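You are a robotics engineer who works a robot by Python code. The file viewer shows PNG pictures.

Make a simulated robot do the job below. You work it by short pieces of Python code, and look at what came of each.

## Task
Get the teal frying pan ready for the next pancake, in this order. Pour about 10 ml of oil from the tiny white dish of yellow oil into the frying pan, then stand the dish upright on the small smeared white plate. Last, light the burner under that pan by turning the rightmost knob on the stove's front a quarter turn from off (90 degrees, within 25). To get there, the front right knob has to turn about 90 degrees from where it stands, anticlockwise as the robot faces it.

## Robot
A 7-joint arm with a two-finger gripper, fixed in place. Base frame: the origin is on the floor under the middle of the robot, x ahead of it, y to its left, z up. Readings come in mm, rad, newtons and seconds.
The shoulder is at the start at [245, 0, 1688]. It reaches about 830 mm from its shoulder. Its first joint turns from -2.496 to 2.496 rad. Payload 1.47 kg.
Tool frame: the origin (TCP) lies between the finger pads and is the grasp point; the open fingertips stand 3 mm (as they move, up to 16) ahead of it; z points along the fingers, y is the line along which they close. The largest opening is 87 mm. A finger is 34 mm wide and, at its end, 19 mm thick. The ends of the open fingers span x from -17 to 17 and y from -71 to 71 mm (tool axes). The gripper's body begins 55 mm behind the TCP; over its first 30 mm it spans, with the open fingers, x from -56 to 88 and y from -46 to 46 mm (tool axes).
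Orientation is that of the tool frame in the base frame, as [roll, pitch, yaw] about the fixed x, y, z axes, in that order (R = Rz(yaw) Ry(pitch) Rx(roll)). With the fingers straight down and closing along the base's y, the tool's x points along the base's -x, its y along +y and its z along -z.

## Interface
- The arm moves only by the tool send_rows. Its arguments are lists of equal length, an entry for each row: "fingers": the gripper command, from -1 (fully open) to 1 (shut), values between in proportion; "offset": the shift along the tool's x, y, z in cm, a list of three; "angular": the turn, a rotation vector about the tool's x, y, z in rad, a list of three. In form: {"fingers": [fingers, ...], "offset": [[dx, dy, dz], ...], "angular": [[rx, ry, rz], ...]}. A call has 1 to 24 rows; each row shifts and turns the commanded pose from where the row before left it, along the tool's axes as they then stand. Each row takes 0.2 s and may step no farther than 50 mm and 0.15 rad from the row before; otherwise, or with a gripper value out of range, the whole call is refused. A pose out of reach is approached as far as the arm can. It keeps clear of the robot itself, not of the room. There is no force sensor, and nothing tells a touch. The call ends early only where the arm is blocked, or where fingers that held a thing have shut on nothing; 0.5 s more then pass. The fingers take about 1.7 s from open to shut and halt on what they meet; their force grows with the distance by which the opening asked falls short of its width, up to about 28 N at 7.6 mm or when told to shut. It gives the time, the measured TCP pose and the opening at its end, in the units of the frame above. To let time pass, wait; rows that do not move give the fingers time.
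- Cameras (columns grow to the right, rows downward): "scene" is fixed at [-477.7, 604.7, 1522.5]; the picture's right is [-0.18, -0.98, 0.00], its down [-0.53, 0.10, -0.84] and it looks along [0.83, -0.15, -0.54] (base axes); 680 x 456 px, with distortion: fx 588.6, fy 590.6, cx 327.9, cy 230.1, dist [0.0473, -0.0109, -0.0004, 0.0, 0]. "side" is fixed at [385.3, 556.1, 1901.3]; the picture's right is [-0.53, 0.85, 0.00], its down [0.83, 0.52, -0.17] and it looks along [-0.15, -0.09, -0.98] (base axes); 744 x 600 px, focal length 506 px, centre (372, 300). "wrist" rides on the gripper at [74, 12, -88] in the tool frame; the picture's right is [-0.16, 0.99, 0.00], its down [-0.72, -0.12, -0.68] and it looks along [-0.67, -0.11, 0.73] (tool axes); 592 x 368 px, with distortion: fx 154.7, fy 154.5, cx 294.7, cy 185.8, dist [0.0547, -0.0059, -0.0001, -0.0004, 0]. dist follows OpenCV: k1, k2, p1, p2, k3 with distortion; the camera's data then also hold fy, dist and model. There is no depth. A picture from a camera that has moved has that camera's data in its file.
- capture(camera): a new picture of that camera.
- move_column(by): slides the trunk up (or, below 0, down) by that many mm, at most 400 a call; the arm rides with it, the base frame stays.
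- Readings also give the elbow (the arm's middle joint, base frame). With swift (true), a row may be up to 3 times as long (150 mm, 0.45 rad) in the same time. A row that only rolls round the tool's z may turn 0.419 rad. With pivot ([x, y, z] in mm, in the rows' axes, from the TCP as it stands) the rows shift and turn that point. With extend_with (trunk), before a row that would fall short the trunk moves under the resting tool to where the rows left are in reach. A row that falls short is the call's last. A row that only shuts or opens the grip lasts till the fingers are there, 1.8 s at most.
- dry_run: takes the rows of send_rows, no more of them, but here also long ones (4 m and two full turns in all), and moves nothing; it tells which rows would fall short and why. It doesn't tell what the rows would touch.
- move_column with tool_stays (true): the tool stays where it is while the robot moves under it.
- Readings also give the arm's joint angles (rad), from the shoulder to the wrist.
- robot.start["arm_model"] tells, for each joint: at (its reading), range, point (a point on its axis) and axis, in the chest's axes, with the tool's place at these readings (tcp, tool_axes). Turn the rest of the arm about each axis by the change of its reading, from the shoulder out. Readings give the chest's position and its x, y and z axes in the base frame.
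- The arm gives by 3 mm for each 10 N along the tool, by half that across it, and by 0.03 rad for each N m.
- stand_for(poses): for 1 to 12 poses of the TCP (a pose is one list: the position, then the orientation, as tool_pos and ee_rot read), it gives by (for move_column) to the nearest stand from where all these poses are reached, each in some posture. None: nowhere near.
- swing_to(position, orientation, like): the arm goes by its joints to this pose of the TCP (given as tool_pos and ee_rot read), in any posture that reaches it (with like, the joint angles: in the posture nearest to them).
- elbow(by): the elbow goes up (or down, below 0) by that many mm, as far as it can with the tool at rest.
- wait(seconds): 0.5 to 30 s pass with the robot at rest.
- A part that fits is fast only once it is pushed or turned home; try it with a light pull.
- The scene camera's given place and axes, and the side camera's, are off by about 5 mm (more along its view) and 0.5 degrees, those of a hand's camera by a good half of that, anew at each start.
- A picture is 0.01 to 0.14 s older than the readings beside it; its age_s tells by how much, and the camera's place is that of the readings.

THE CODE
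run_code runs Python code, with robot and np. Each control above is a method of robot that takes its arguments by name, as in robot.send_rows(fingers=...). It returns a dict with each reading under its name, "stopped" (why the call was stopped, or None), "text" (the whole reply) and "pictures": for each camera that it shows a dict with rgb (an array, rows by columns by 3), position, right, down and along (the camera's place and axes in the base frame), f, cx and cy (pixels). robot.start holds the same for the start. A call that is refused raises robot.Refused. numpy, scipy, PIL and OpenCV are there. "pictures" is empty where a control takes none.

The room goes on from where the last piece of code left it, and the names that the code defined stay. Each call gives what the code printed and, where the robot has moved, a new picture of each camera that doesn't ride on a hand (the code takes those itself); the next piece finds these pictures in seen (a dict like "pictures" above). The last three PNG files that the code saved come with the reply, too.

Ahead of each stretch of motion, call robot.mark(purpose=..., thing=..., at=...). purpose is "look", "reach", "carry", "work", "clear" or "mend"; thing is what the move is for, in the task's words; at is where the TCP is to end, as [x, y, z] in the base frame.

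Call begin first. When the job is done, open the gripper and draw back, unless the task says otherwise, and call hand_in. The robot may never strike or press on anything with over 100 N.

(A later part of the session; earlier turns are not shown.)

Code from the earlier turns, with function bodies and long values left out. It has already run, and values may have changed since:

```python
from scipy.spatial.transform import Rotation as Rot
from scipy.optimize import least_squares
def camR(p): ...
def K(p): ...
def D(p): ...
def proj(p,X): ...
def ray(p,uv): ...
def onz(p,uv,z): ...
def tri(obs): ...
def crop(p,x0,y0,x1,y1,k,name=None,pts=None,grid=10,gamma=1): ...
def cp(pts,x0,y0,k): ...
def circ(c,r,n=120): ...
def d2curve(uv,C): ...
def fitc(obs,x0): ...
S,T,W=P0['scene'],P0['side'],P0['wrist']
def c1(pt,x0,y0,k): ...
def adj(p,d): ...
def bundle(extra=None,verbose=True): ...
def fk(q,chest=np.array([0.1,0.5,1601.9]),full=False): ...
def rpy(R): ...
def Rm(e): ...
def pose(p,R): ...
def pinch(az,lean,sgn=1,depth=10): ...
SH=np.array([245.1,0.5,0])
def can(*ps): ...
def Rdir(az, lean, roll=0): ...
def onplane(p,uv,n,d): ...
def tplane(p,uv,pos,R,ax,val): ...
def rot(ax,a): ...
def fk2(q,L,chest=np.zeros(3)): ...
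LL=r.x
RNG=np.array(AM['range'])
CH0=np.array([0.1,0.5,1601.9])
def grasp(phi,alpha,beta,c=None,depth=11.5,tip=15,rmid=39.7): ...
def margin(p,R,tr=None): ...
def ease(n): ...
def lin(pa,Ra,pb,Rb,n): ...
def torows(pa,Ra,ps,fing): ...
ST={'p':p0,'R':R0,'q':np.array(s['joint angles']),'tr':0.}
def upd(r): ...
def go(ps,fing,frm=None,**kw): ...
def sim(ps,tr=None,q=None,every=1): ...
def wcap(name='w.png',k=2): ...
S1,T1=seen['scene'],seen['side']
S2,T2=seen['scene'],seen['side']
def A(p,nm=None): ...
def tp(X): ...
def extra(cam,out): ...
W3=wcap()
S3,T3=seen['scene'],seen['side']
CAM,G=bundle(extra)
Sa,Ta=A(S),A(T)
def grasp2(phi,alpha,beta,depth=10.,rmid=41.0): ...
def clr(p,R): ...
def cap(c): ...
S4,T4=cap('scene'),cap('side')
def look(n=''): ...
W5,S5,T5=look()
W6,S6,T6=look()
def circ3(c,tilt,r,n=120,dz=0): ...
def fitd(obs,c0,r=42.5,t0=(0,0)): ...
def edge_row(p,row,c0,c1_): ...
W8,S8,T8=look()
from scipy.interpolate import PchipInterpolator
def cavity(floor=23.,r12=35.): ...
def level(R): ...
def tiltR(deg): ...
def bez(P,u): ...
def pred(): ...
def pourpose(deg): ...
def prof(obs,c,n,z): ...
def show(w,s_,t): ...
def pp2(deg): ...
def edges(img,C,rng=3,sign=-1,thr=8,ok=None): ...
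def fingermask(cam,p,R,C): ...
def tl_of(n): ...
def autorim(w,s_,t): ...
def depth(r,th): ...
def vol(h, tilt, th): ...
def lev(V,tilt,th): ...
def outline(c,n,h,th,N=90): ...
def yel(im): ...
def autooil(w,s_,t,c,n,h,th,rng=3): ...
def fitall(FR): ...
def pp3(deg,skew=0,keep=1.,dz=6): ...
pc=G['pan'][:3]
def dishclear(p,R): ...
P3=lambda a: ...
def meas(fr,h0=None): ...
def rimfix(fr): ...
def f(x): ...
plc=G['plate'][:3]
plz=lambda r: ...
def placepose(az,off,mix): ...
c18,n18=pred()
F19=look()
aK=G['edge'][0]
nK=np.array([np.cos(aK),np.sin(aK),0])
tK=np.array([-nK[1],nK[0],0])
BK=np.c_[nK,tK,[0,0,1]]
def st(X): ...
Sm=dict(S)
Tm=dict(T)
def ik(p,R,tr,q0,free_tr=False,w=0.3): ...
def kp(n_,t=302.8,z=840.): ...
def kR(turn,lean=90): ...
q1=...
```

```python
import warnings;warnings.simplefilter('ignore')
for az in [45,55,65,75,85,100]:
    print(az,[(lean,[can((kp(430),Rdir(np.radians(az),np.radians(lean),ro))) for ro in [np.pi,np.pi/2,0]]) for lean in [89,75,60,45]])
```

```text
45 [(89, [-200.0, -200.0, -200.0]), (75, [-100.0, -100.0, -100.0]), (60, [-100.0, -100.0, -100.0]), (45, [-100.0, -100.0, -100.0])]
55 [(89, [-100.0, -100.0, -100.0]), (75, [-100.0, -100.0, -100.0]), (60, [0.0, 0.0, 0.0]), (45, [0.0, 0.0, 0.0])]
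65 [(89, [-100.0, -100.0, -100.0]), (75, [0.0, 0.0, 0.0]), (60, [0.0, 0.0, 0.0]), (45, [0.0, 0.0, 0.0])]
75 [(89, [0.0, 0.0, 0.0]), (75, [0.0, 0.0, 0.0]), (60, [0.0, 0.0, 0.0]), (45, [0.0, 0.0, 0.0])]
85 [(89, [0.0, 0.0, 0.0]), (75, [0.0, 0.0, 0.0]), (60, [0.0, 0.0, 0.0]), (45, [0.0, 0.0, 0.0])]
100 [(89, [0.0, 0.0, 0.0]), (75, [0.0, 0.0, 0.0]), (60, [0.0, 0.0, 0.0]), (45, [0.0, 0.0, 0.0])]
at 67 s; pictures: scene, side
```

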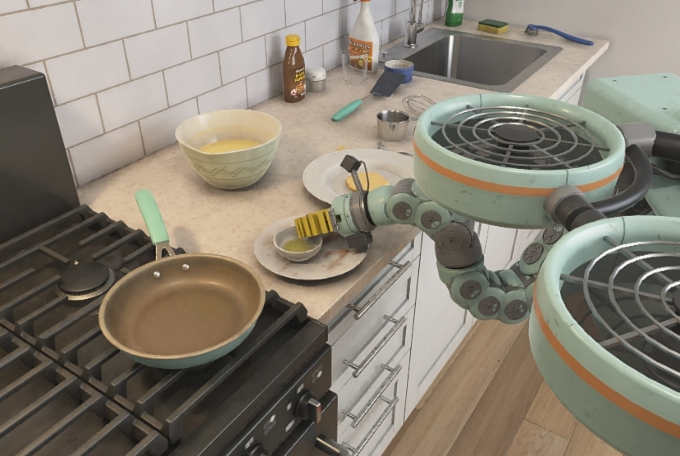

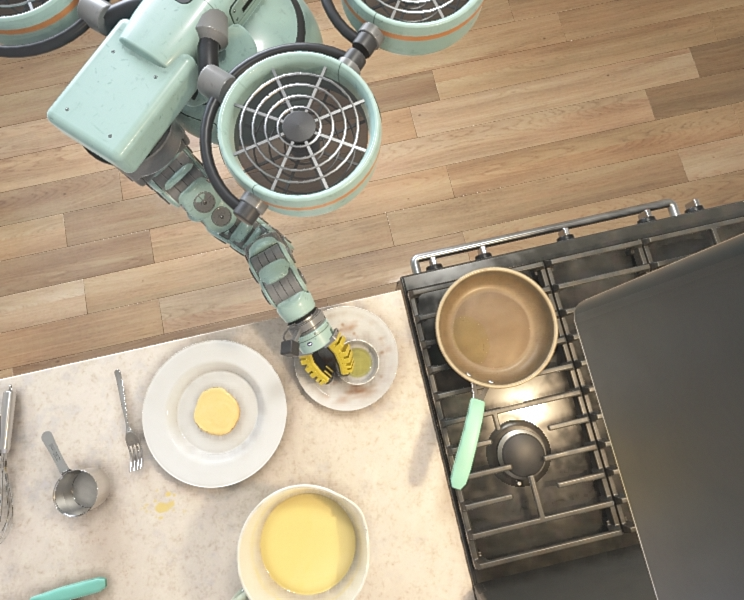

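```python
for az in [45,50,55,60]:
    print(az,[(lean,[can((kp(n_),Rdir(np.radians(az),np.radians(lean),np.pi))) for n_ in [430,415,400,380,350]]) for lean in [89,82]])
pa,Ra=ST['p'].copy(),ST['R'].copy()
def kR2(az,lean,turn=0): return Rdir(np.radians(az),np.radians(lean),np.pi-np.radians(turn))
for dz in [100,150,200]:
    way=[(pa+[0,0,50],Ra),(kp(430,130,1000),kR2(75,80)),(kp(380,250,840+dz),kR2(75,85)),(kp(400,300,840+dz),kR2(60,85)),(kp(400,303,840+dz),kR2(55,85)),(kp(400,303,840+dz),kR2(50,85)),(kp(400,303,840+dz),kR2(45,85)),(kp(370,303,840+dz),kR2(45,85))]
    print(dz,robot.dry_run(**torows(pa,Ra,way,.5))['text'])
crop(T1,0,0,200,150,4,'a.png',grid=50);crop(F19[2],30,0,400,260,3,'b.png',grid=50)
```

```text
45 [(89, [-200.0, -200.0, -200.0, None, None]), (82, [-100.0, -100.0, -100.0, -100.0, None])]
50 [(89, [-100.0, -100.0, -100.0, -100.0, None]), (82, [-100.0, -100.0, -100.0, -100.0, None])]
55 [(89, [-100.0, -100.0, -100.0, -100.0, -100.0]), (82, [-100.0, -100.0, -100.0, -100.0, 0.0])]
60 [(89, [-100.0, -100.0, -100.0, -100.0, -100.0]), (82, [-100.0, -100.0, -100.0, 0.0, 0.0])]
100 would fall short: row 2, 3, 4, 8 (row 2: joint 4, 7 at its end (1 is at the shoulder); short by 121.0 mm and 0.314 rad; the last pose is in reach with the trunk moved by -150.0 mm; with extend_with the robot looks for a place from which the rows are in reach)
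150 would fall short: row 2, 3, 4, 5, 6, 7, 8 (row 2: joint 4, 7 at its end (1 is at the shoulder); short by 121.0 mm and 0.314 rad; the last pose is in reach with the trunk moved by -100.0 mm; with extend_with the robot looks for a place from which the rows are in reach)
200 would fall short: row 2, 3, 4, 5, 6, 7, 8 (row 2: joint 4, 7 at its end (1 is at the shoulder); short by 121.0 mm and 0.314 rad; the last pose is in reach with the trunk moved by -50.0 mm; with extend_with the robot looks for a place from which the rows are in reach)
at 67 s; pictures: scene, side, a.png, b.png
```

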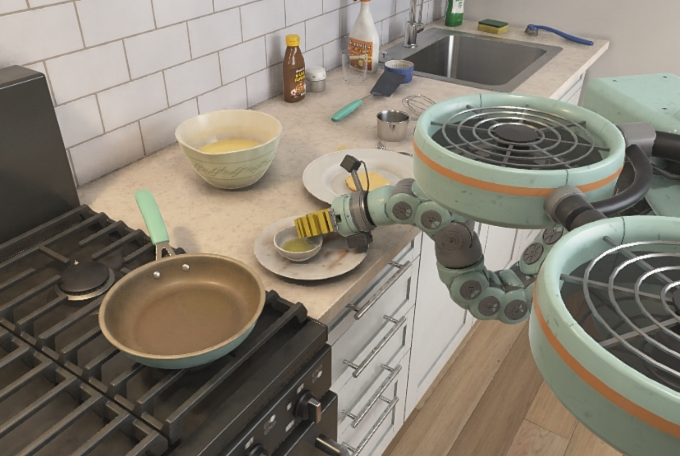

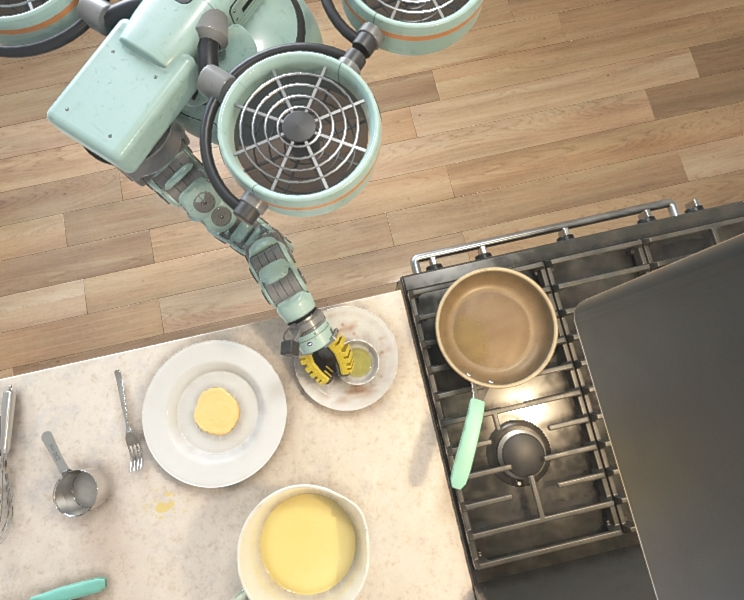

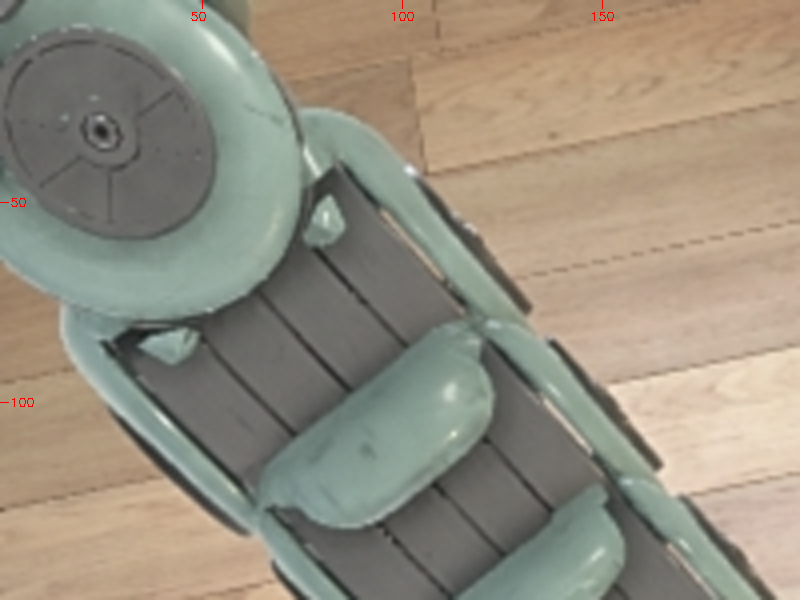

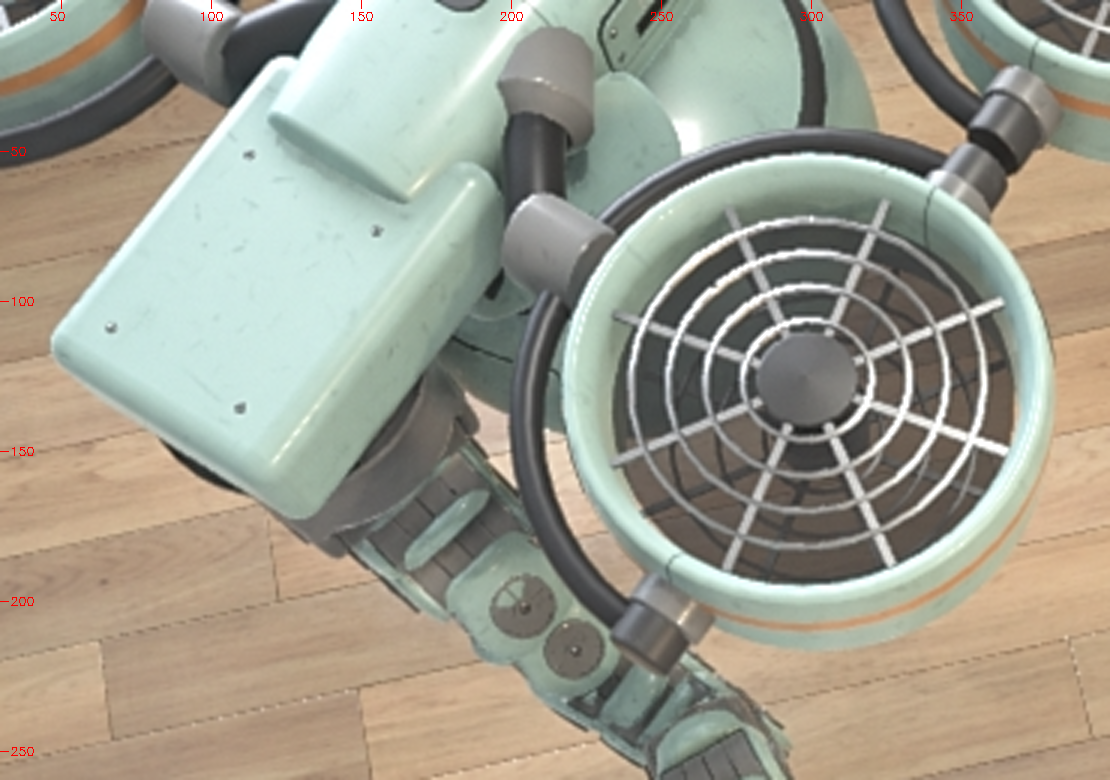

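```python
from scipy.optimize import minimize
def chain(q,tr):
    p,R,H,_=fk2(q,LL,CH0+[0,0,tr]);H=np.concatenate(H);return np.r_[H,[(H[8]+H[9])/2,p-120*R[:,2],p-70*R[:,2]]],p,R
def podd(q,tr): return np.linalg.norm(chain(q,tr)[0][2:]-(CH0+[0,0,tr]),axis=1)
def best(p,R,tr,q0=np.array([-1.8,.45,-.4,.05,-1.5,-.55,-2.]),q7=True):
    def eq(x):
        pp,RR,_,_=fk2(x[:7],LL,CH0+[0,0,tr]);return np.r_[(pp-p)/100,Rot.from_matrix(RR@R.T).as_rotvec()]
    b=[tuple(r_) for r_ in RNG]+[(0,5)]
    r=minimize(lambda x:-x[7],np.r_[ik(p,R,tr,q0)[0],2],bounds=b,constraints=[dict(type='eq',fun=eq),dict(type='ineq',fun=lambda x:podd(x[:7],tr)/100-x[7])],method='SLSQP')
    return (round(r.x[7]*100) if np.linalg.norm(eq(r.x))<1e-2 else None),r.x[:7].round(2)
for az,lean,n_,tr,ok in [(45,89,430,-625,0),(45,89,430,-725,1),(45,89,400,-725,1),(45,89,380,-725,0),(45,82,380,-625,1),(45,82,350,-625,0),(50,89,380,-625,1),(50,89,350,-625,0),(55,89,350,-625,1)]:
    print(ok,best(kp(n_),kR2(az,lean),tr))
for tr in [-570,-595,-620,-650]:
    for az,lean in [(52,83),(57,83),(60,88)]:
        print(tr,az,lean,best(kp(429),kR2(az,lean),tr),best(kp(429),kR2(az,lean,93),tr,np.array([-1.8,.45,-.4,.05,-1.5,-.55,-2.9])),round(margin(kp(429),kR2(az,lean),tr)[0]))
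```

```text
0 (251, array([-1.77,  0.45, -0.38,  0.01, -1.68, -0.58, -1.46]))
1 (246, array([-1.66,  0.53, -0.46,  0.02, -1.56, -0.6 , -1.68]))
1 (234, array([-1.71,  0.53, -0.47,  0.03, -1.57, -0.63, -1.69]))
0 (225, array([-1.77,  0.52, -0.46,  0.04, -1.62, -0.64, -1.72]))
1 (231, array([-1.82,  0.45, -0.42,  0.04, -1.58, -0.62, -1.55]))
0 (217, array([-1.92,  0.45, -0.4 ,  0.05, -1.6 , -0.64, -1.56]))
1 (243, array([-1.69,  0.4 , -0.5 ,  0.05, -1.86, -0.6 , -1.56]))
0 (230, array([-1.82,  0.39, -0.46,  0.07, -1.89, -0.61, -1.6 ]))
1 (234, array([-1.92,  0.31, -0.42,  0.17, -2.03, -0.53, -1.79]))
-570 52 83 (264, array([-1.52,  0.44, -0.52, -0.03, -1.63, -0.55, -1.32])) (264, array([-1.52,  0.44, -0.52, -0.03, -1.63, -0.55, -2.94])) 41
-570 57 83 (273, array([-1.34,  0.44, -0.62, -0.04, -1.68, -0.54, -1.31])) (273, array([-1.34,  0.44, -0.62, -0.04, -1.68, -0.54, -2.93])) 60
-570 60 88 (274, array([-1.27,  0.35, -0.63, -0.01, -2.04, -0.51, -1.38])) (274, array([-1.27,  0.35, -0.63, -0.01, -2.04, -0.51, -3.  ])) 65
-595 52 83 (266, array([-1.48,  0.43, -0.55,  0.  , -1.68, -0.56, -1.44])) (265, array([-1.47,  0.46, -0.56, -0.02, -1.59, -0.56, -3.  ])) 48
-595 57 83 (271, array([-1.33,  0.37, -0.63,  0.03, -1.89, -0.52, -1.55])) (None, array([-1.34,  0.46, -0.63, -0.03, -1.64, -0.54, -3.  ])) 66
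-595 60 88 (272, array([-1.3 ,  0.3 , -0.63,  0.06, -2.17, -0.48, -1.58])) (None, array([-1.31,  0.4 , -0.63, -0.02, -1.89, -0.52, -3.  ])) 73
-620 52 83 (264, array([-1.46,  0.43, -0.57,  0.03, -1.7 , -0.56, -1.55])) (261, array([-1.43,  0.51, -0.6 , -0.04, -1.46, -0.57, -3.  ])) 53
-620 57 83 (265, array([-1.36,  0.35, -0.63,  0.08, -1.93, -0.51, -1.69])) (None, array([-1.37,  0.51, -0.63, -0.04, -1.48, -0.54, -3.  ])) 72
-620 60 88 (262, array([-1.56,  0.27, -0.53,  0.18, -2.12, -0.43, -1.82])) (None, array([-1.34,  0.46, -0.63, -0.03, -1.73, -0.53, -3.  ])) 79
-650 52 83 (261, array([-1.42,  0.46, -0.6 ,  0.03, -1.62, -0.57, -1.6 ])) (254, array([-1.41,  0.57, -0.62, -0.06, -1.28, -0.57, -3.  ])) 58
-650 57 83 (259, array([-1.39,  0.36, -0.63,  0.11, -1.91, -0.51, -1.81])) (None, array([-1.45,  0.65, -0.63, -0.12, -1.08, -0.51, -2.85])) 76
-650 60 88 (256, array([-1.66,  0.29, -0.49,  0.22, -2.02, -0.42, -1.97])) (None, array([-1.37,  0.52, -0.63, -0.05, -1.53, -0.54, -3.  ])) 85
at 67 s; pictures: none, as the robot has not moved
```

```python
def pol(r,az,z): return SH+np.array([r*np.cos(np.radians(az)),r*np.sin(np.radians(az)),z])
for dz in [0,40,70]:
  for az,lean in [(53,82),(57,82),(60,86)]:
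    way=[(pa+[0,0,45],Ra),(pol(520,85,1005),kR2(78,72,-12)),(pol(525,98,1000),kR2(86,80)),(pol(515,108,975),kR2(85,82)),(kp(365,303,900+dz/2),kR2(72,82)),(kp(385,303,846+dz),kR2(az,lean)),(kp(429,303,840+dz),kR2(az,lean))]+[(kp(429,303,840+dz),kR2(az,lean,t_)) for t_ in [45,75,85,92,100]]
    print(dz,az,lean,robot.dry_run(**torows(pa,Ra,way,.5))['text'],best(kp(429),kR2(az,lean),-525-dz))
```

```text
0 53 82 would fall short: row 5 (row 5: the arm would meet the robot's body; short by 32.0 mm and 0.087 rad; another posture of the arm reaches the last pose; with extend_with the robot looks for a place from which the rows are in reach) (259, array([-1.62,  0.41, -0.44, -0.03, -1.7 , -0.53, -1.25]))
0 57 82 would fall short: row 5 (row 5: the arm would meet the robot's body; short by 32.0 mm and 0.087 rad; another posture of the arm reaches the last pose; with extend_with the robot looks for a place from which the rows are in reach) (268, array([-1.45,  0.4 , -0.53, -0.04, -1.77, -0.52, -1.24]))
0 60 86 would fall short: row 5 (row 5: the arm would meet the robot's body; short by 32.0 mm and 0.087 rad; another posture of the arm reaches the last pose; with extend_with the robot looks for a place from which the rows are in reach) (271, array([-1.38,  0.38, -0.56, -0.05, -1.91, -0.51, -1.19]))
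40 53 82 would fall short: row 5 (row 5: the arm would meet the robot's body; short by 36.0 mm and 0.105 rad; another posture of the arm reaches the last pose; with extend_with the robot looks for a place from which the rows are in reach) (266, array([-1.49,  0.44, -0.54, -0.03, -1.63, -0.55, -1.32]))
40 57 82 would fall short: row 5 (row 5: the arm would meet the robot's body; short by 36.0 mm and 0.105 rad; another posture of the arm reaches the last pose; with extend_with the robot looks for a place from which the rows are in reach) (273, array([-1.34,  0.44, -0.62, -0.05, -1.66, -0.53, -1.3 ]))
40 60 86 would fall short: row 5 (row 5: the arm would meet the robot's body; short by 36.0 mm and 0.105 rad; another posture of the arm reaches the last pose; with extend_with the robot looks for a place from which the rows are in reach) (274, array([-1.27,  0.34, -0.63, -0.  , -2.03, -0.5 , -1.41]))
70 53 82 would fall short: row 5 (row 5: the arm would meet the robot's body; short by 30.0 mm and 0.105 rad; another posture of the arm reaches the last pose; with extend_with the robot looks for a place from which the rows are in reach) (268, array([-1.44,  0.42, -0.57,  0.02, -1.71, -0.55, -1.49]))
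70 57 82 would fall short: row 5, 12 (row 5: the arm would meet the robot's body; short by 30.0 mm and 0.105 rad; another posture of the arm reaches the last pose; with extend_with the robot looks for a place from which the rows are in reach) (270, array([-1.33,  0.37, -0.63,  0.04, -1.88, -0.52, -1.58]))
70 60 86 would fall short: row 5, 11, 12 (row 5: the arm would meet the robot's body; short by 30.0 mm and 0.105 rad; another posture of the arm reaches the last pose; with extend_with the robot looks for a place from which the rows are in reach) (271, array([-1.32,  0.3 , -0.63,  0.08, -2.14, -0.47, -1.63]))
at 67 s; pictures: scene, side
```

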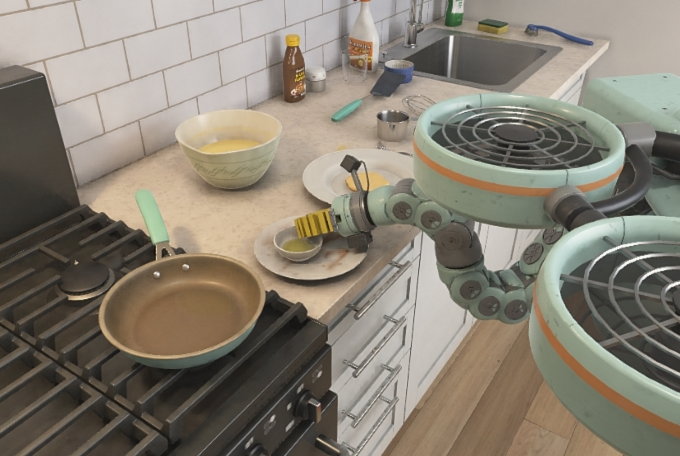

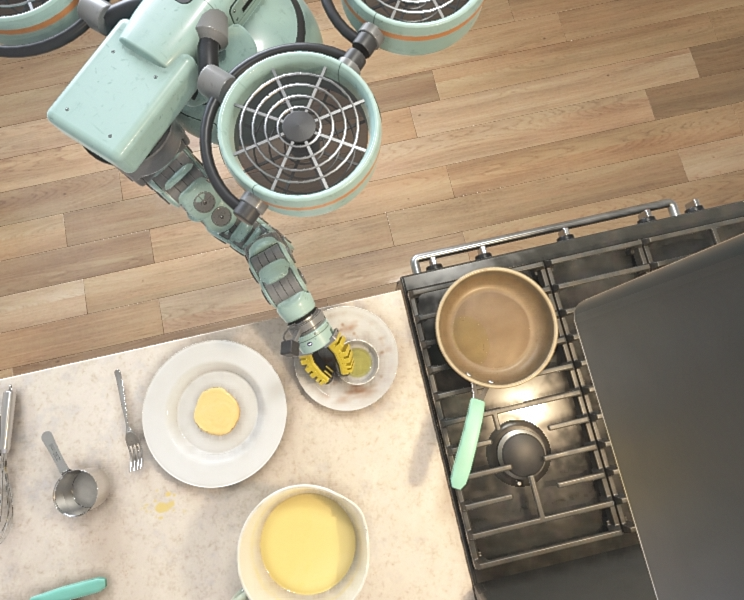

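```python
from scipy.interpolate import CubicSpline
def alr(R):
    az=np.degrees(np.arctan2(R[1,2],R[0,2]));le=np.degrees(np.arccos(-R[2,2]));return [az,le,-np.degrees(Rot.from_matrix(kR2(az,le).T@R).as_rotvec()[2])]
a0=alr(Ra);print(a0)
AZ,LE=55,82
WP=np.array([[*pa,*a0],[*(pa+[-2,2,42]),*a0],[*pol(528,83,1012),70,68,-14],[*pol(540,98,1002),76,75,-5],[*pol(555,109,975),72,79,0],[*kp(398,330,905),63,81,0],[*kp(393,299,845),AZ,LE,0]])
def spl(WP,N):
    d=np.r_[0,np.cumsum(np.linalg.norm(np.diff(WP[:,:3],axis=0),axis=1))];f=PchipInterpolator(d/d[-1],WP);return [(w[:3],kR2(*w[3:])) for w in f(ease(N))]
path=spl(WP,24)
GP=np.array([[x,y,z] for x in [-17,17] for y,z in [(0,5),(33,8),(-35,8),(44,-35),(-46,-35)]]+[[-56,y,z] for y in [-19,19] for z in [-71,-106]]+[[-38,0,-60],[-45,0,-130],[-50,0,-200]],float)
def boxd(X,lo,hi): return np.linalg.norm(np.maximum(np.maximum(np.array(lo)-X,X-np.array(hi)),0),axis=1).min()
def cyld(X,c,r,top): return np.hypot(np.maximum(np.linalg.norm(X[:,:2]-c[:2],axis=1)-r,0),np.maximum(X[:,2]-top,0)).min()
for i,(p,R) in enumerate(path):
    X=GP@R.T+p;Y=X@BK
    print(i,st(p),[round(v) for v in [cyld(X,c18,43,952),cyld(X,plc,100,939),cyld(X,pc,111,1001),boxd(Y,[457,218,0],[1100,1000,921]),boxd(Y,[482,225,0],[1100,1000,955]),boxd(Y,[423,283,820],[460,430,860])]],best(p,R,-525,np.array([-1.6,.3,-.3,.3,-1,-.5,-2.]))[0] if i%2 else '')
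for sh in [0,15,30,45]:
    pth=[(p-sh*nK*min(1,i/12),R) for i,(p,R) in enumerate(path)]
    print(sh,robot.dry_run(**torows(pa,Ra,pth,.5))['text'])
```

```text
[np.float64(63.30195573505424), np.float64(65.97789237890582), np.float64(-21.107136255788962)]
0 [619.   55.9 959.4] [0, 0, 154, 128, 130, 244] 
1 [619.   56.1 969.3] [1, 2, 153, 130, 130, 247] 269
2 [619.   56.8 984. ] [16, 16, 153, 135, 131, 253] 
3 [619.   58.4 997. ] [28, 29, 151, 140, 133, 257] 269
4 [ 618.    65.8 1002.4] [28, 35, 144, 136, 127, 254] 
5 [ 613.6   87.5 1007.1] [27, 40, 123, 121, 109, 240] 268
6 [ 605.   119.  1010.5] [32, 45, 92, 102, 83, 219] 
7 [ 591.4  149.2 1012. ] [34, 45, 65, 87, 61, 197] 265
8 [ 573.8  172.5 1011.5] [36, 44, 47, 80, 48, 179] 
9 [ 553.9  197.1 1009.8] [53, 47, 32, 73, 42, 160] 259
10 [ 532.2  222.3 1007.1] [79, 52, 25, 60, 35, 142] 
11 [ 509.6  246.8 1003.7] [109, 71, 26, 54, 27, 125] 257
12 [485.4 270.7 999.7] [140, 96, 31, 54, 24, 112] 
13 [457.1 295.5 993.6] [175, 127, 40, 53, 20, 107] 256
14 [431.7 315.6 984.9] [205, 156, 52, 46, 33, 103] 
15 [416.4 325.9 973.6] [222, 172, 64, 41, 47, 95] 251
16 [407.4 330.1 950. ] [230, 180, 73, 34, 52, 72] 
17 [400.7 331.3 920.6] [235, 184, 81, 38, 60, 43] 254
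18 [396.8 328.4 897.4] [236, 184, 88, 40, 65, 23] 
19 [394.6 321.7 879.2] [233, 180, 93, 44, 69, 15] 261
20 [393.4 313.5 864.6] [229, 175, 99, 46, 71, 17] 
21 [393.  306.1 853.9] [225, 170, 100, 48, 73, 18] 262
22 [393.  300.9 847.3] [222, 167, 99, 48, 73, 19] 
23 [393. 299. 845.] [220, 166, 99, 48, 73, 20] 263
0 every row is in reach
15 would fall short: row 16 (row 16: the arm would meet the robot's body; short by 11.0 mm and 0.017 rad; another posture of the arm reaches the last pose; with extend_with the robot looks for a place from which the rows are in reach)
30 would fall short: row 16 (row 16: the arm would meet the robot's body; short by 19.0 mm and 0.035 rad; another posture of the arm reaches the last pose; with extend_with the robot looks for a place from which the rows are in reach)
45 would fall short: row 15 (row 15: the arm would meet the robot's body; short by 32.0 mm and 0.035 rad; another posture of the arm reaches the last pose; with extend_with the robot looks for a place from which the rows are in reach)
at 67 s; pictures: scene, side
```

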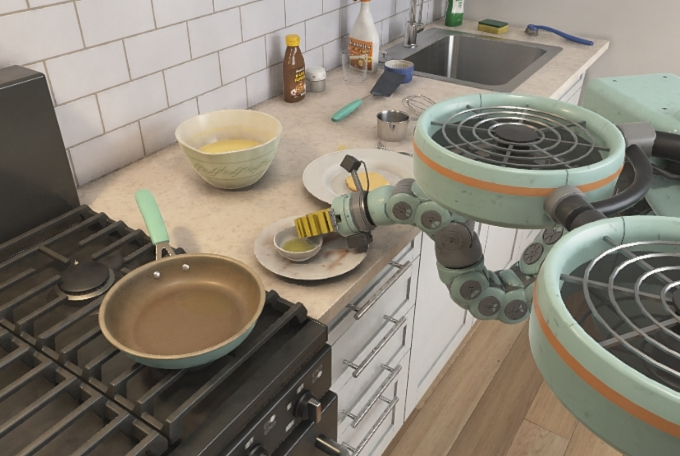

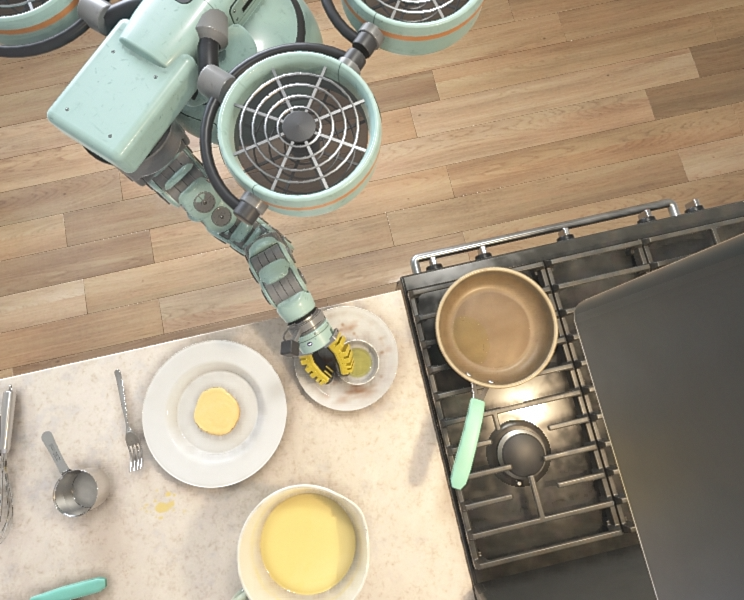

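```python
VAR={}
VAR['a']=[[*pol(530,83,1012),76,68,-14],[*pol(542,97,1004),90,73,-5],[*pol(552,108,978),95,76,0],[*kp(395,328,905),80,80,0]]
VAR['b']=[[*pol(530,83,1012),74,68,-14],[*pol(542,97,1004),84,73,-5],[*pol(560,108,978),84,78,0],[*kp(400,335,900),70,82,0]]
VAR['c']=[[*pol(530,83,1012),74,70,-14],[*pol(540,97,1010),84,78,-5],[*pol(560,108,978),84,84,0],[*kp(400,335,900),70,88,0]]
for k,v in VAR.items():
    WP=np.array([[*pa,*a0],[*(pa+[-2,2,42]),*a0]]+v+[[*kp(393,299,845),AZ,LE,0]]);path=spl(WP,24);cl=[]
    for p,R in path[4:]:
        X=GP@R.T+p;Y=X@BK;cl.append([cyld(X,c18,43,952),cyld(X,plc,100,939),cyld(X,pc,111,1001),boxd(Y,[457,218,0],[1100,1000,921]),boxd(Y,[482,225,0],[1100,1000,955]),boxd(Y,[423,283,820],[460,430,860])])
    print(k,np.min(cl,0).round(),np.linalg.norm(torows(pa,Ra,path,0)['angular'],axis=1).max(),[best(p,R,-525,np.array([-1.6,.3,-.3,.3,-1,-.5,-2.]))[0] for p,R in path[7::2]])
    for sh in [0,2,4,7]:
        pth=[(SH+rot(2,np.radians(sh)*min(1,i/10))@(p-SH),rot(2,np.radians(sh)*min(1,i/10))@R) for i,(p,R) in enumerate(path)]
        print('  ',sh,robot.dry_run(**torows(pa,Ra,pth,.5))['text'][:150])
```

```text
a [27. 35. 25. 25. 20. 12.] 0.11558650092282508 [265, 261, 256, 250, 248, 256, 258, 266, 263]
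   0 would fall short: row 19 (row 19: the arm would meet the robot's body; short by 7.0 mm and 0.035 rad; another posture of the arm reaches the last pose
   2 would fall short: row 19 (row 19: the arm would meet the robot's body; short by 22.0 mm and 0.105 rad; another posture of the arm reaches the last pos
   4 would fall short: row 18 (row 18: the arm would meet the robot's body; short by 8.0 mm and 0.035 rad; another posture of the arm reaches the last pose
   7 would fall short: row 18 (row 18: the arm would meet the robot's body; short by 19.0 mm and 0.07 rad; another posture of the arm reaches the last pose
b [27. 35. 27. 23. 20. 11.] 0.10254233666853403 [265, 260, 254, 252, 255, 258, 267, 265, 263]
   0 would fall short: row 18 (row 18: the arm would meet the robot's body; short by 10.0 mm and 0.035 rad; another posture of the arm reaches the last pos
   2 would fall short: row 18 (row 18: the arm would meet the robot's body; short by 20.0 mm and 0.07 rad; another posture of the arm reaches the last pose
   4 would fall short: row 18 (row 18: the arm would meet the robot's body; short by 31.0 mm and 0.105 rad; another posture of the arm reaches the last pos
   7 would fall short: row 18 (row 18: the arm would meet the robot's body; short by 18.0 mm and 0.052 rad; another posture of the arm reaches the last pos
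c [27. 35. 27. 21. 24.  9.] 0.10256664869484099 [265, 259, 254, 254, 257, 261, 270, 265, 263]
   0 would fall short: row 18 (row 18: the arm would meet the robot's body; short by 29.0 mm and 0.105 rad; another posture of the arm reaches the last pos
   2 would fall short: row 18 (row 18: the arm would meet the robot's body; short by 30.0 mm and 0.105 rad; another posture of the arm reaches the last pos
   4 would fall short: row 18 (row 18: the arm would meet the robot's body; short by 30.0 mm and 0.105 rad; another posture of the arm reaches the last pos
   7 would fall short: row 18 (row 18: the arm would meet the robot's body; short by 30.0 mm and 0.105 rad; another posture of the arm reaches the last pos
at 67 s; pictures: scene, side
```

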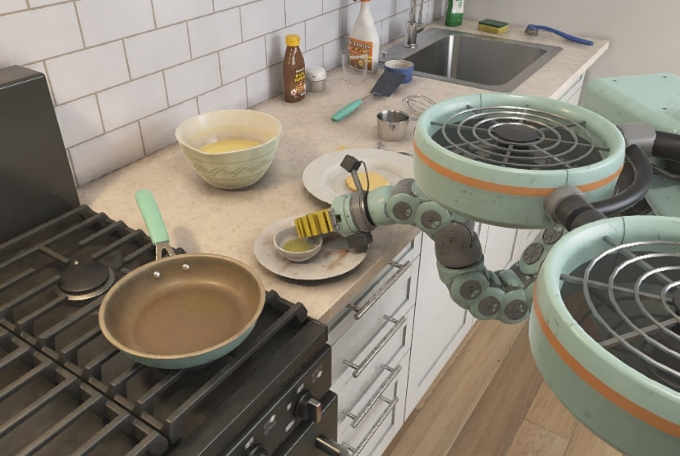

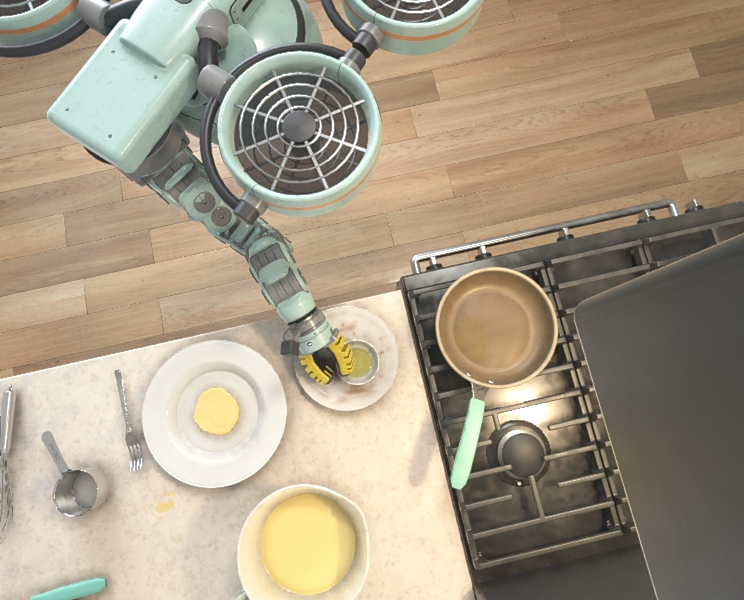

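```python
def envcl(p,R):
    X=GP@R.T+p;Y=X@BK;return [cyld(X,c18,43,952),cyld(X,plc,100,939),cyld(X,pc,111,1001),min(boxd(Y,[457,218,0],[1100,1000,921]),boxd(Y,[487,-1000,0],[1100,1000,921])),boxd(Y,[482,225,0],[1100,1000,955]),boxd(Y,[423,283,820],[460,430,860]),boxd(Y,[375,255,720],[460,900,750])]
def swingsim(qa,qb,tr=-525,v=False):
    out=[]
    for u in np.linspace(0,1,31):
        q=qa+(qb-qa)*u;H,p,R=chain(q,tr);Y=H@BK
        arm=min(boxd(Y,[457,218,0],[1100,1000,921]),boxd(Y,[465,-1000,0],[1100,1000,921]))-50
        cam=p+R@np.array([85,12,-90.]);fan=min(np.hypot(np.maximum(np.linalg.norm(X[:2]-[131,268])-135,0),np.maximum(1145-X[2],0))-r_ for X,r_ in [(h,50) for h in H[3:]]+[(cam,20)])
        out.append(envcl(p,R)+[arm,podd(q,tr).min(),fan])
        if v and round(u*30)%3==0: print(st(p),np.round(alr(R)),np.round(out[-1]))
    return np.min(out,0).round()
for lift in [(0,2,50),(0,25,70)]:
    qa,e=ik(pa+lift,Ra,-525,ST['q']);print('lift',lift,qa.round(2),e)
    for n_,t_,z_,az in [(393,299,845,55),(393,305,880,55),(393,315,920,57),(390,320,960,58)]:
        d,qb=best(kp(n_,t_,z_),kR2(az,82),-525);print((n_,t_,z_,az),d,qb,swingsim(qa,qb))
qb=best(kp(393,299,845),kR2(55,82),-525)[1];swingsim(qa,qb,v=True)
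```

```text
lift (0, 2, 50) [-1.39  0.27 -0.08  0.56 -0.44 -0.62 -2.85] 0.00024402108738348727
(393, 299, 845, 55) 263 [-1.54  0.36 -0.53  0.   -1.84 -0.55 -1.34] [  0.   0.  32.   0.   0.   0.  49. -50. 263.  32.]
(393, 305, 880, 55) 258 [-1.54  0.36 -0.55  0.04 -1.85 -0.55 -1.48] [  0.   0.  28.   0.   0.   0.  81. -50. 258.  32.]
(393, 315, 920, 57) 253 [-1.47  0.41 -0.6   0.03 -1.75 -0.55 -1.54] [  0.   0.  11.   0.   0.  22. 122. -50. 254.  32.]
(390, 320, 960, 58) 246 [-1.46  0.44 -0.63  0.04 -1.68 -0.56 -1.64] [  0.   0.   6.   0.   0.  45. 145. -28. 245.  32.]
lift (0, 25, 70) [-1.38  0.32 -0.08  0.52 -0.43 -0.61 -2.81] 0.00027138280952082665
(393, 299, 845, 55) 263 [-1.54  0.36 -0.53  0.   -1.84 -0.55 -1.34] [  0.   0.  27.   0.   0.   0.  51. -50. 263.  18.]
(393, 305, 880, 55) 258 [-1.54  0.36 -0.55  0.04 -1.85 -0.55 -1.48] [  0.   0.  22.   0.   0.   0.  83. -50. 258.  18.]
(393, 315, 920, 57) 253 [-1.47  0.41 -0.6   0.03 -1.75 -0.55 -1.54] [  0.   0.   6.   0.   0.  22. 125. -46. 254.  18.]
(390, 320, 960, 58) 246 [-1.46  0.44 -0.63  0.04 -1.68 -0.56 -1.64] [  0.   0.   0.   0.   0.  50. 154. -19. 245.  18.]
[ 636.7   73.5 1026. ] [ 63.  66. -21.] [ 48.  58. 138.  76. 130. 266. 326.  38. 269.  18.]
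[639.1  92.1 974.2] [ 60.  56. -24.] [  0.   7. 116.  25.  95. 227. 284.  41. 269.  31.]
[630.5 110.2 927.7] [ 54.  49. -24.] [  0.   0.  93.   0.  70. 187. 240.   3. 268.  47.]
[614.1 127.1 889.1] [ 46.  44. -19.] [  0.   0.  73.   0.  49. 148. 196. -32. 268.  67.]
[593.  143.3 860.1] [ 37.  43. -11.] [  0.   0.  57.   0.  30. 108. 154. -50. 267.  88.]
[569.4 160.2 840.8] [31. 46. -4.] [  0.   0.  45.   0.  11.  74. 116. -50. 267. 111.]
[544.1 179.8 830.5] [28. 52.  0.] [ 32.   0.  35.   0.   0.  51.  87. -50. 266. 133.]
[516.2 203.7 827.5] [30. 59.  3.] [ 68.  14.  30.   0.   0.  37.  67. -50. 265. 141.]
[483.5 232.6 829.7] [36. 67.  3.] [111.  57.  28.   0.   0.   0.  56. -13. 265. 140.]
[443.1 265.2 834.7] [44. 74.  2.] [162. 108.  51.   1.  26.   0.  52.  31. 264. 138.]
[392.  298.7 840.2] [55. 82.  1.] [221. 166. 101.  49.  74.  21.  72.  83. 263. 137.]
at 67 s; pictures: none, as the robot has not moved
```

```python
WP=np.array([[*pa,*a0],[*(pa+[-2,2,42]),*a0],[*pol(528,83,1012),69,68,-14],[*pol(538,96,1006),74,74,-6],[*pol(546,104,998),74,77,-2]])
path=spl(WP,20);print(np.min([envcl(*x) for x in path[4:]],0).round())
d=robot.dry_run(**torows(pa,Ra,path,.5))['text'];print(d)
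if d.startswith('every'):
    robot.mark(purpose='reach',thing='rightmost knob on the stove front',at=[float(v) for v in kp(429)])
    r=go(path,np.r_[[.58]*8,[.35]*12])
    print(podd(ST['q'],ST['tr']).round())
    W20=wcap()
```

```text
[ 26.  33.  22.  51.  24. 111. 209.]
every row is in reach
None t 71.5 [114.2, 532.3, 998.4] [-2.983, -1.339, 1.13] w 30.4 [-2.175, 0.291, 0.04, 0.424, -0.785, -0.478, -2.662] elbow [98.2, 234.8, 921.1] tr -524.7
err [1.2 2.  0.4] [-0.07  0.16  0.05]
[240. 240. 251. 271. 287. 296. 298. 296. 325. 369. 293. 431. 480.]
at 72 s; pictures: scene, side, w.png
```

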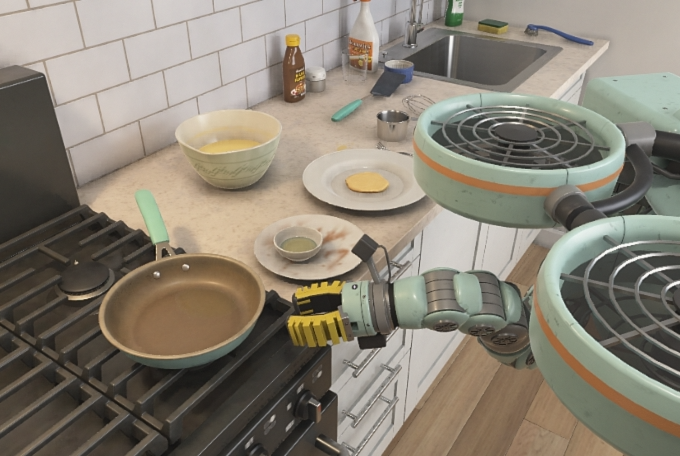

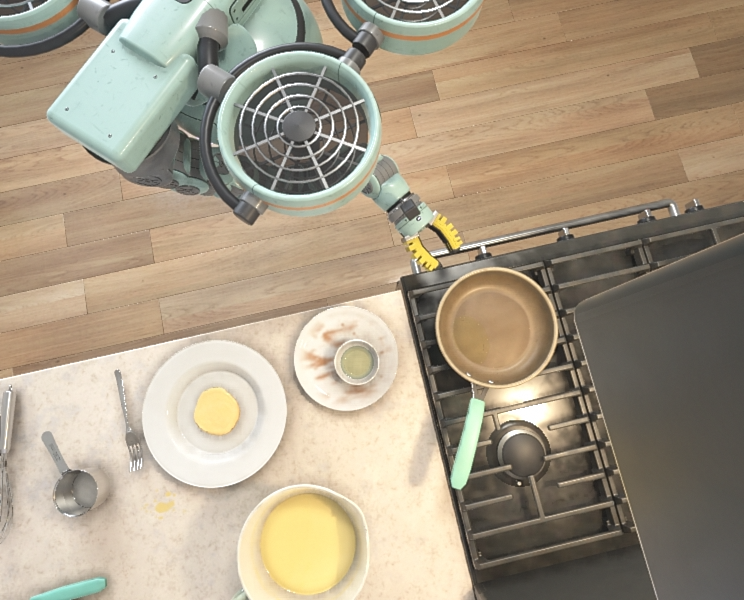

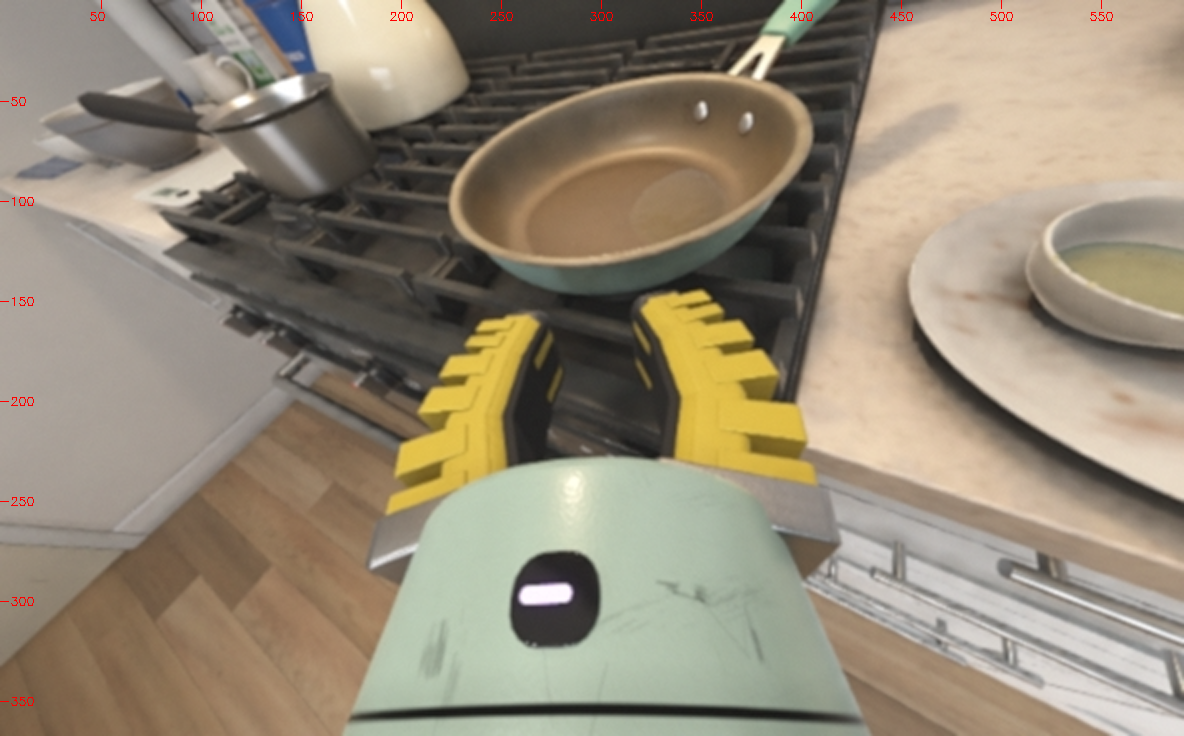

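```python
qa=ST['q'].copy();pa,Ra=ST['p'].copy(),ST['R'].copy()
for n_,t_,z_,az in [(393,299,845,55),(375,296,848,55),(385,305,880,55),(390,315,920,57),(390,320,960,58)]:
    d,qb=best(kp(n_,t_,z_),kR2(az,82),-525);print((n_,t_,z_,az),d,qb,swingsim(qa,qb))
qb=best(kp(380,297,847),kR2(55,82),-525)[1];swingsim(qa,qb,v=True)
for mid in [[[*kp(415,322,975),66,79,0],[*kp(398,322,905),59,81,0]],[[*kp(420,310,975),60,79,0],[*kp(398,310,905),55,81,0]]]:
    WP=np.array([[*pa,*alr(Ra)]]+mid+[[*kp(393,299,845),AZ,LE,0]]);path=spl(WP,16)
    print(robot.dry_run(**torows(pa,Ra,path+[(kp(429),kR2(AZ,LE)),(kp(429),kR2(AZ,LE,45)),(kp(429),kR2(AZ,LE,92))],.35))['text'])
```

```text
(393, 299, 845, 55) 263 [-1.54  0.36 -0.53  0.   -1.84 -0.55 -1.34] [144.  95.  14.   0.   0.   0.  49. -12. 240.  55.]
(375, 296, 848, 55) 257 [-1.57  0.33 -0.54  0.03 -1.92 -0.56 -1.41] [143.  92.  19.   0.   0.   0.  47.  -9. 240.  55.]
(385, 305, 880, 55) 255 [-1.56  0.36 -0.55  0.04 -1.86 -0.55 -1.49] [150. 101.  18.   0.   0.   0.  76.  -7. 240.  55.]
(390, 315, 920, 57) 251 [-1.48  0.41 -0.6   0.03 -1.75 -0.56 -1.54] [157. 109.  18.   0.   0.   0. 104.  -6. 240.  55.]
(390, 320, 960, 58) 246 [-1.46  0.44 -0.63  0.04 -1.68 -0.56 -1.64] [164. 116.  21.   0.   0.  20. 128.   3. 240.  55.]
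[457.1 295.8 997.8] [74. 77. -2.] [176. 129.  41.  57.  24. 111. 209.  60. 240.  55.]
[471.9 291.4 951. ] [68. 70. -3.] [158. 113.  27.  10.   0.  74. 172.  21. 242.  82.]
[478.  285.3 910.5] [62. 65. -2.] [149. 101.  18.   0.   0.  34. 140.  -6. 244. 105.]
[477.5 278.9 877.9] [56. 62. -0.] [144.  95.  17.   0.   0.  10. 110. -10. 246. 125.]
[472.3 273.4 853.7] [51. 61.  2.] [144.  94.  21.   0.   0.   0.  84.  -4. 248. 143.]
[463.8 270.1 837.7] [47. 62.  4.] [147.  96.  29.   0.   1.   1.  67.   5. 250. 142.]
[453.1 269.4 829.4] [45. 64.  5.] [155. 103.  38.   0.  13.   0.  58.  17. 253. 141.]
[440.4 272.  828. ] [45. 67.  5.] [167. 114.  50.   2.  27.   0.  57.  31. 255. 140.]
[425.5 277.7 832.5] [46. 72.  4.] [182. 128.  64.  17.  42.   0.  61.  48. 258. 140.]
[407.8 286.1 841.8] [49. 77.  2.] [201. 147.  82.  35.  60.   7.  72.  67. 260. 139.]
[386.4 296.3 854.9] [54. 83. -1.] [224. 169. 106.  55.  80.  30.  86.  89. 260. 139.]
every row is in reach
every row is in reach
at 72 s; pictures: scene, side
```

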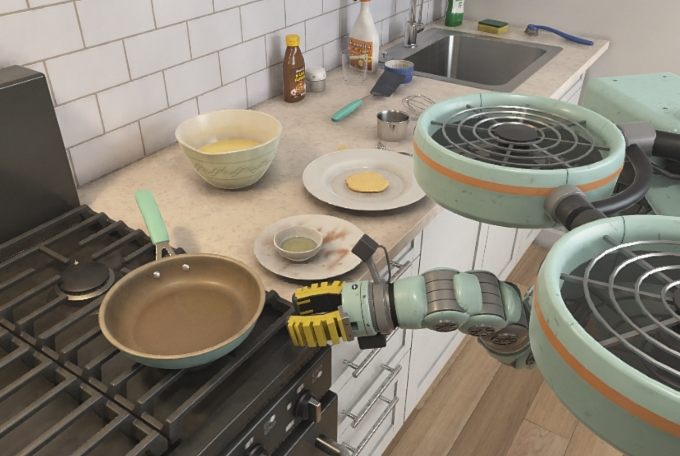

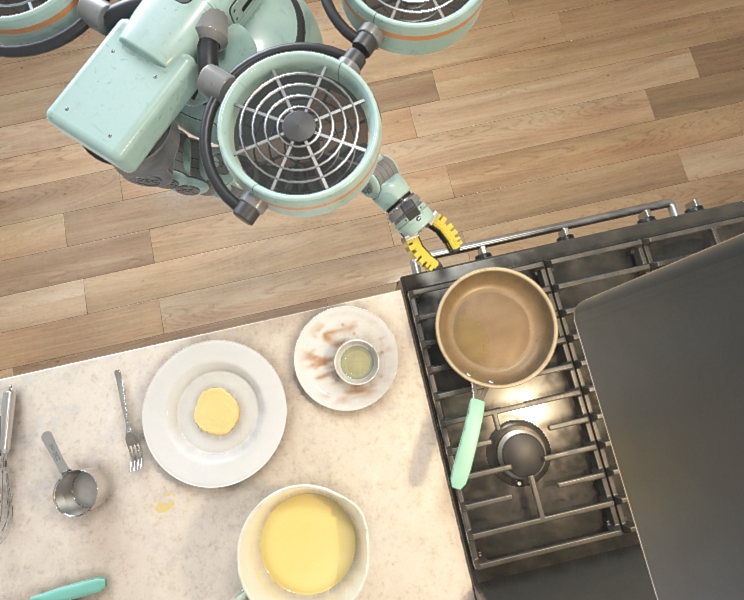

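```python
WP=np.array([[*pa,*alr(Ra)],[*kp(420,316,975),63,79,0],[*kp(400,316,905),57,81,0],[*kp(394,297,845),AZ,LE,0]]);path=spl(WP,22);print(np.min([envcl(*x) for x in path],0).round())
d=robot.dry_run(**torows(pa,Ra,path,.35))['text'];print(d)
if d.startswith('every'):
    r=go(path,.35);print(podd(ST['q'],ST['tr']).round(),st(ST['p']),alr(ST['R']))
    W21=wcap()
```

```text
[176. 130.  42.  36.  25.  16.  74.]
every row is in reach
None t 78.0 [67.3, 489.8, 842.8] [3.1, -1.436, 1.001] w 30.4 [-1.99, 0.283, -0.281, 0.176, -1.791, -0.485, -1.653] elbow [47.4, 186.8, 869.5] tr -524.9
err [-0.7  1.1 -2.2] [ 0.05 -0.42 -0.01]
[247. 253. 256. 256. 261. 270. 283. 323. 360. 401. 300. 447. 487.] [394.3 298.2 842.8] [np.float64(54.94820177528536), np.float64(82.2834595387716), np.float64(0.3230941421541691)]
at 78 s; pictures: scene, side, w.png
```

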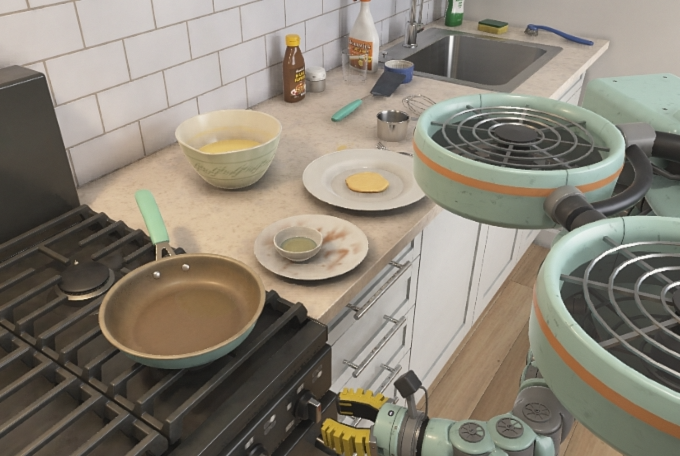

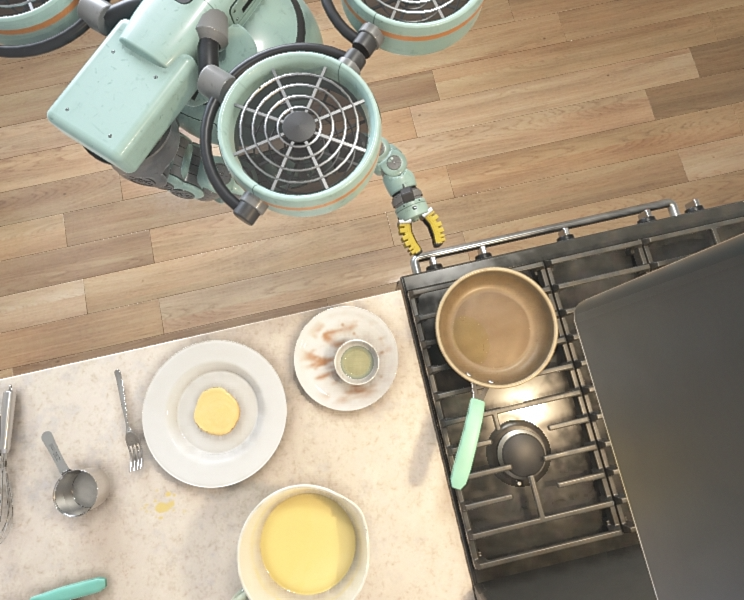

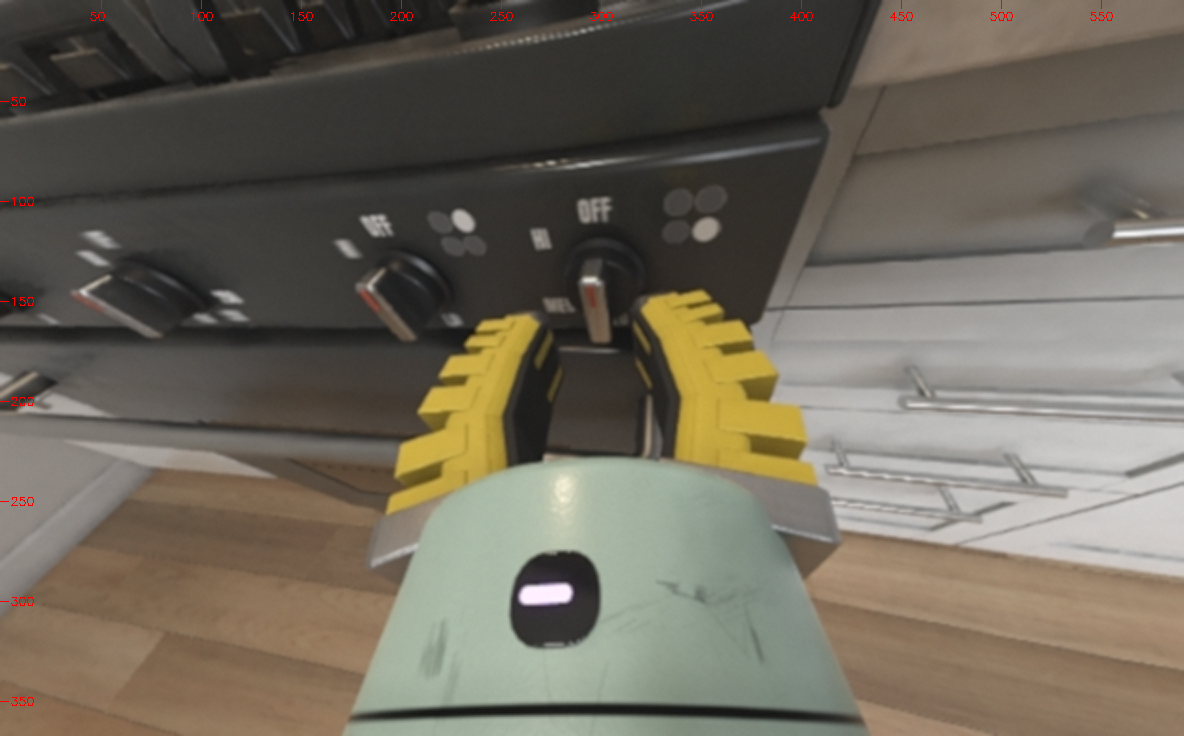

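```python
X=np.array([kp(n_,t_,z_) for n_ in [423.3,438.8] for t_ in [297.8,307.8] for z_ in [822,858]])
crop(W21,255,95,340,190,12,'a.png',pts=[proj(A(W21),X)],gamma=.6)
pa,Ra=ST['p'].copy(),ST['R'].copy()
for az,le in [(55,82),(52,84),(50,84)]:
    print(robot.dry_run(**torows(pa,Ra,lin(pa,Ra,kp(429),kR2(az,le),6)+[(kp(429),kR2(az,le,t_)) for t_ in [15,30,45,60,70,80,85,90,95,100]],.35))['text'])
```

```text
every row is in reach
every row is in reach
every row is in reach
at 78 s; pictures: scene, side, a.png
```

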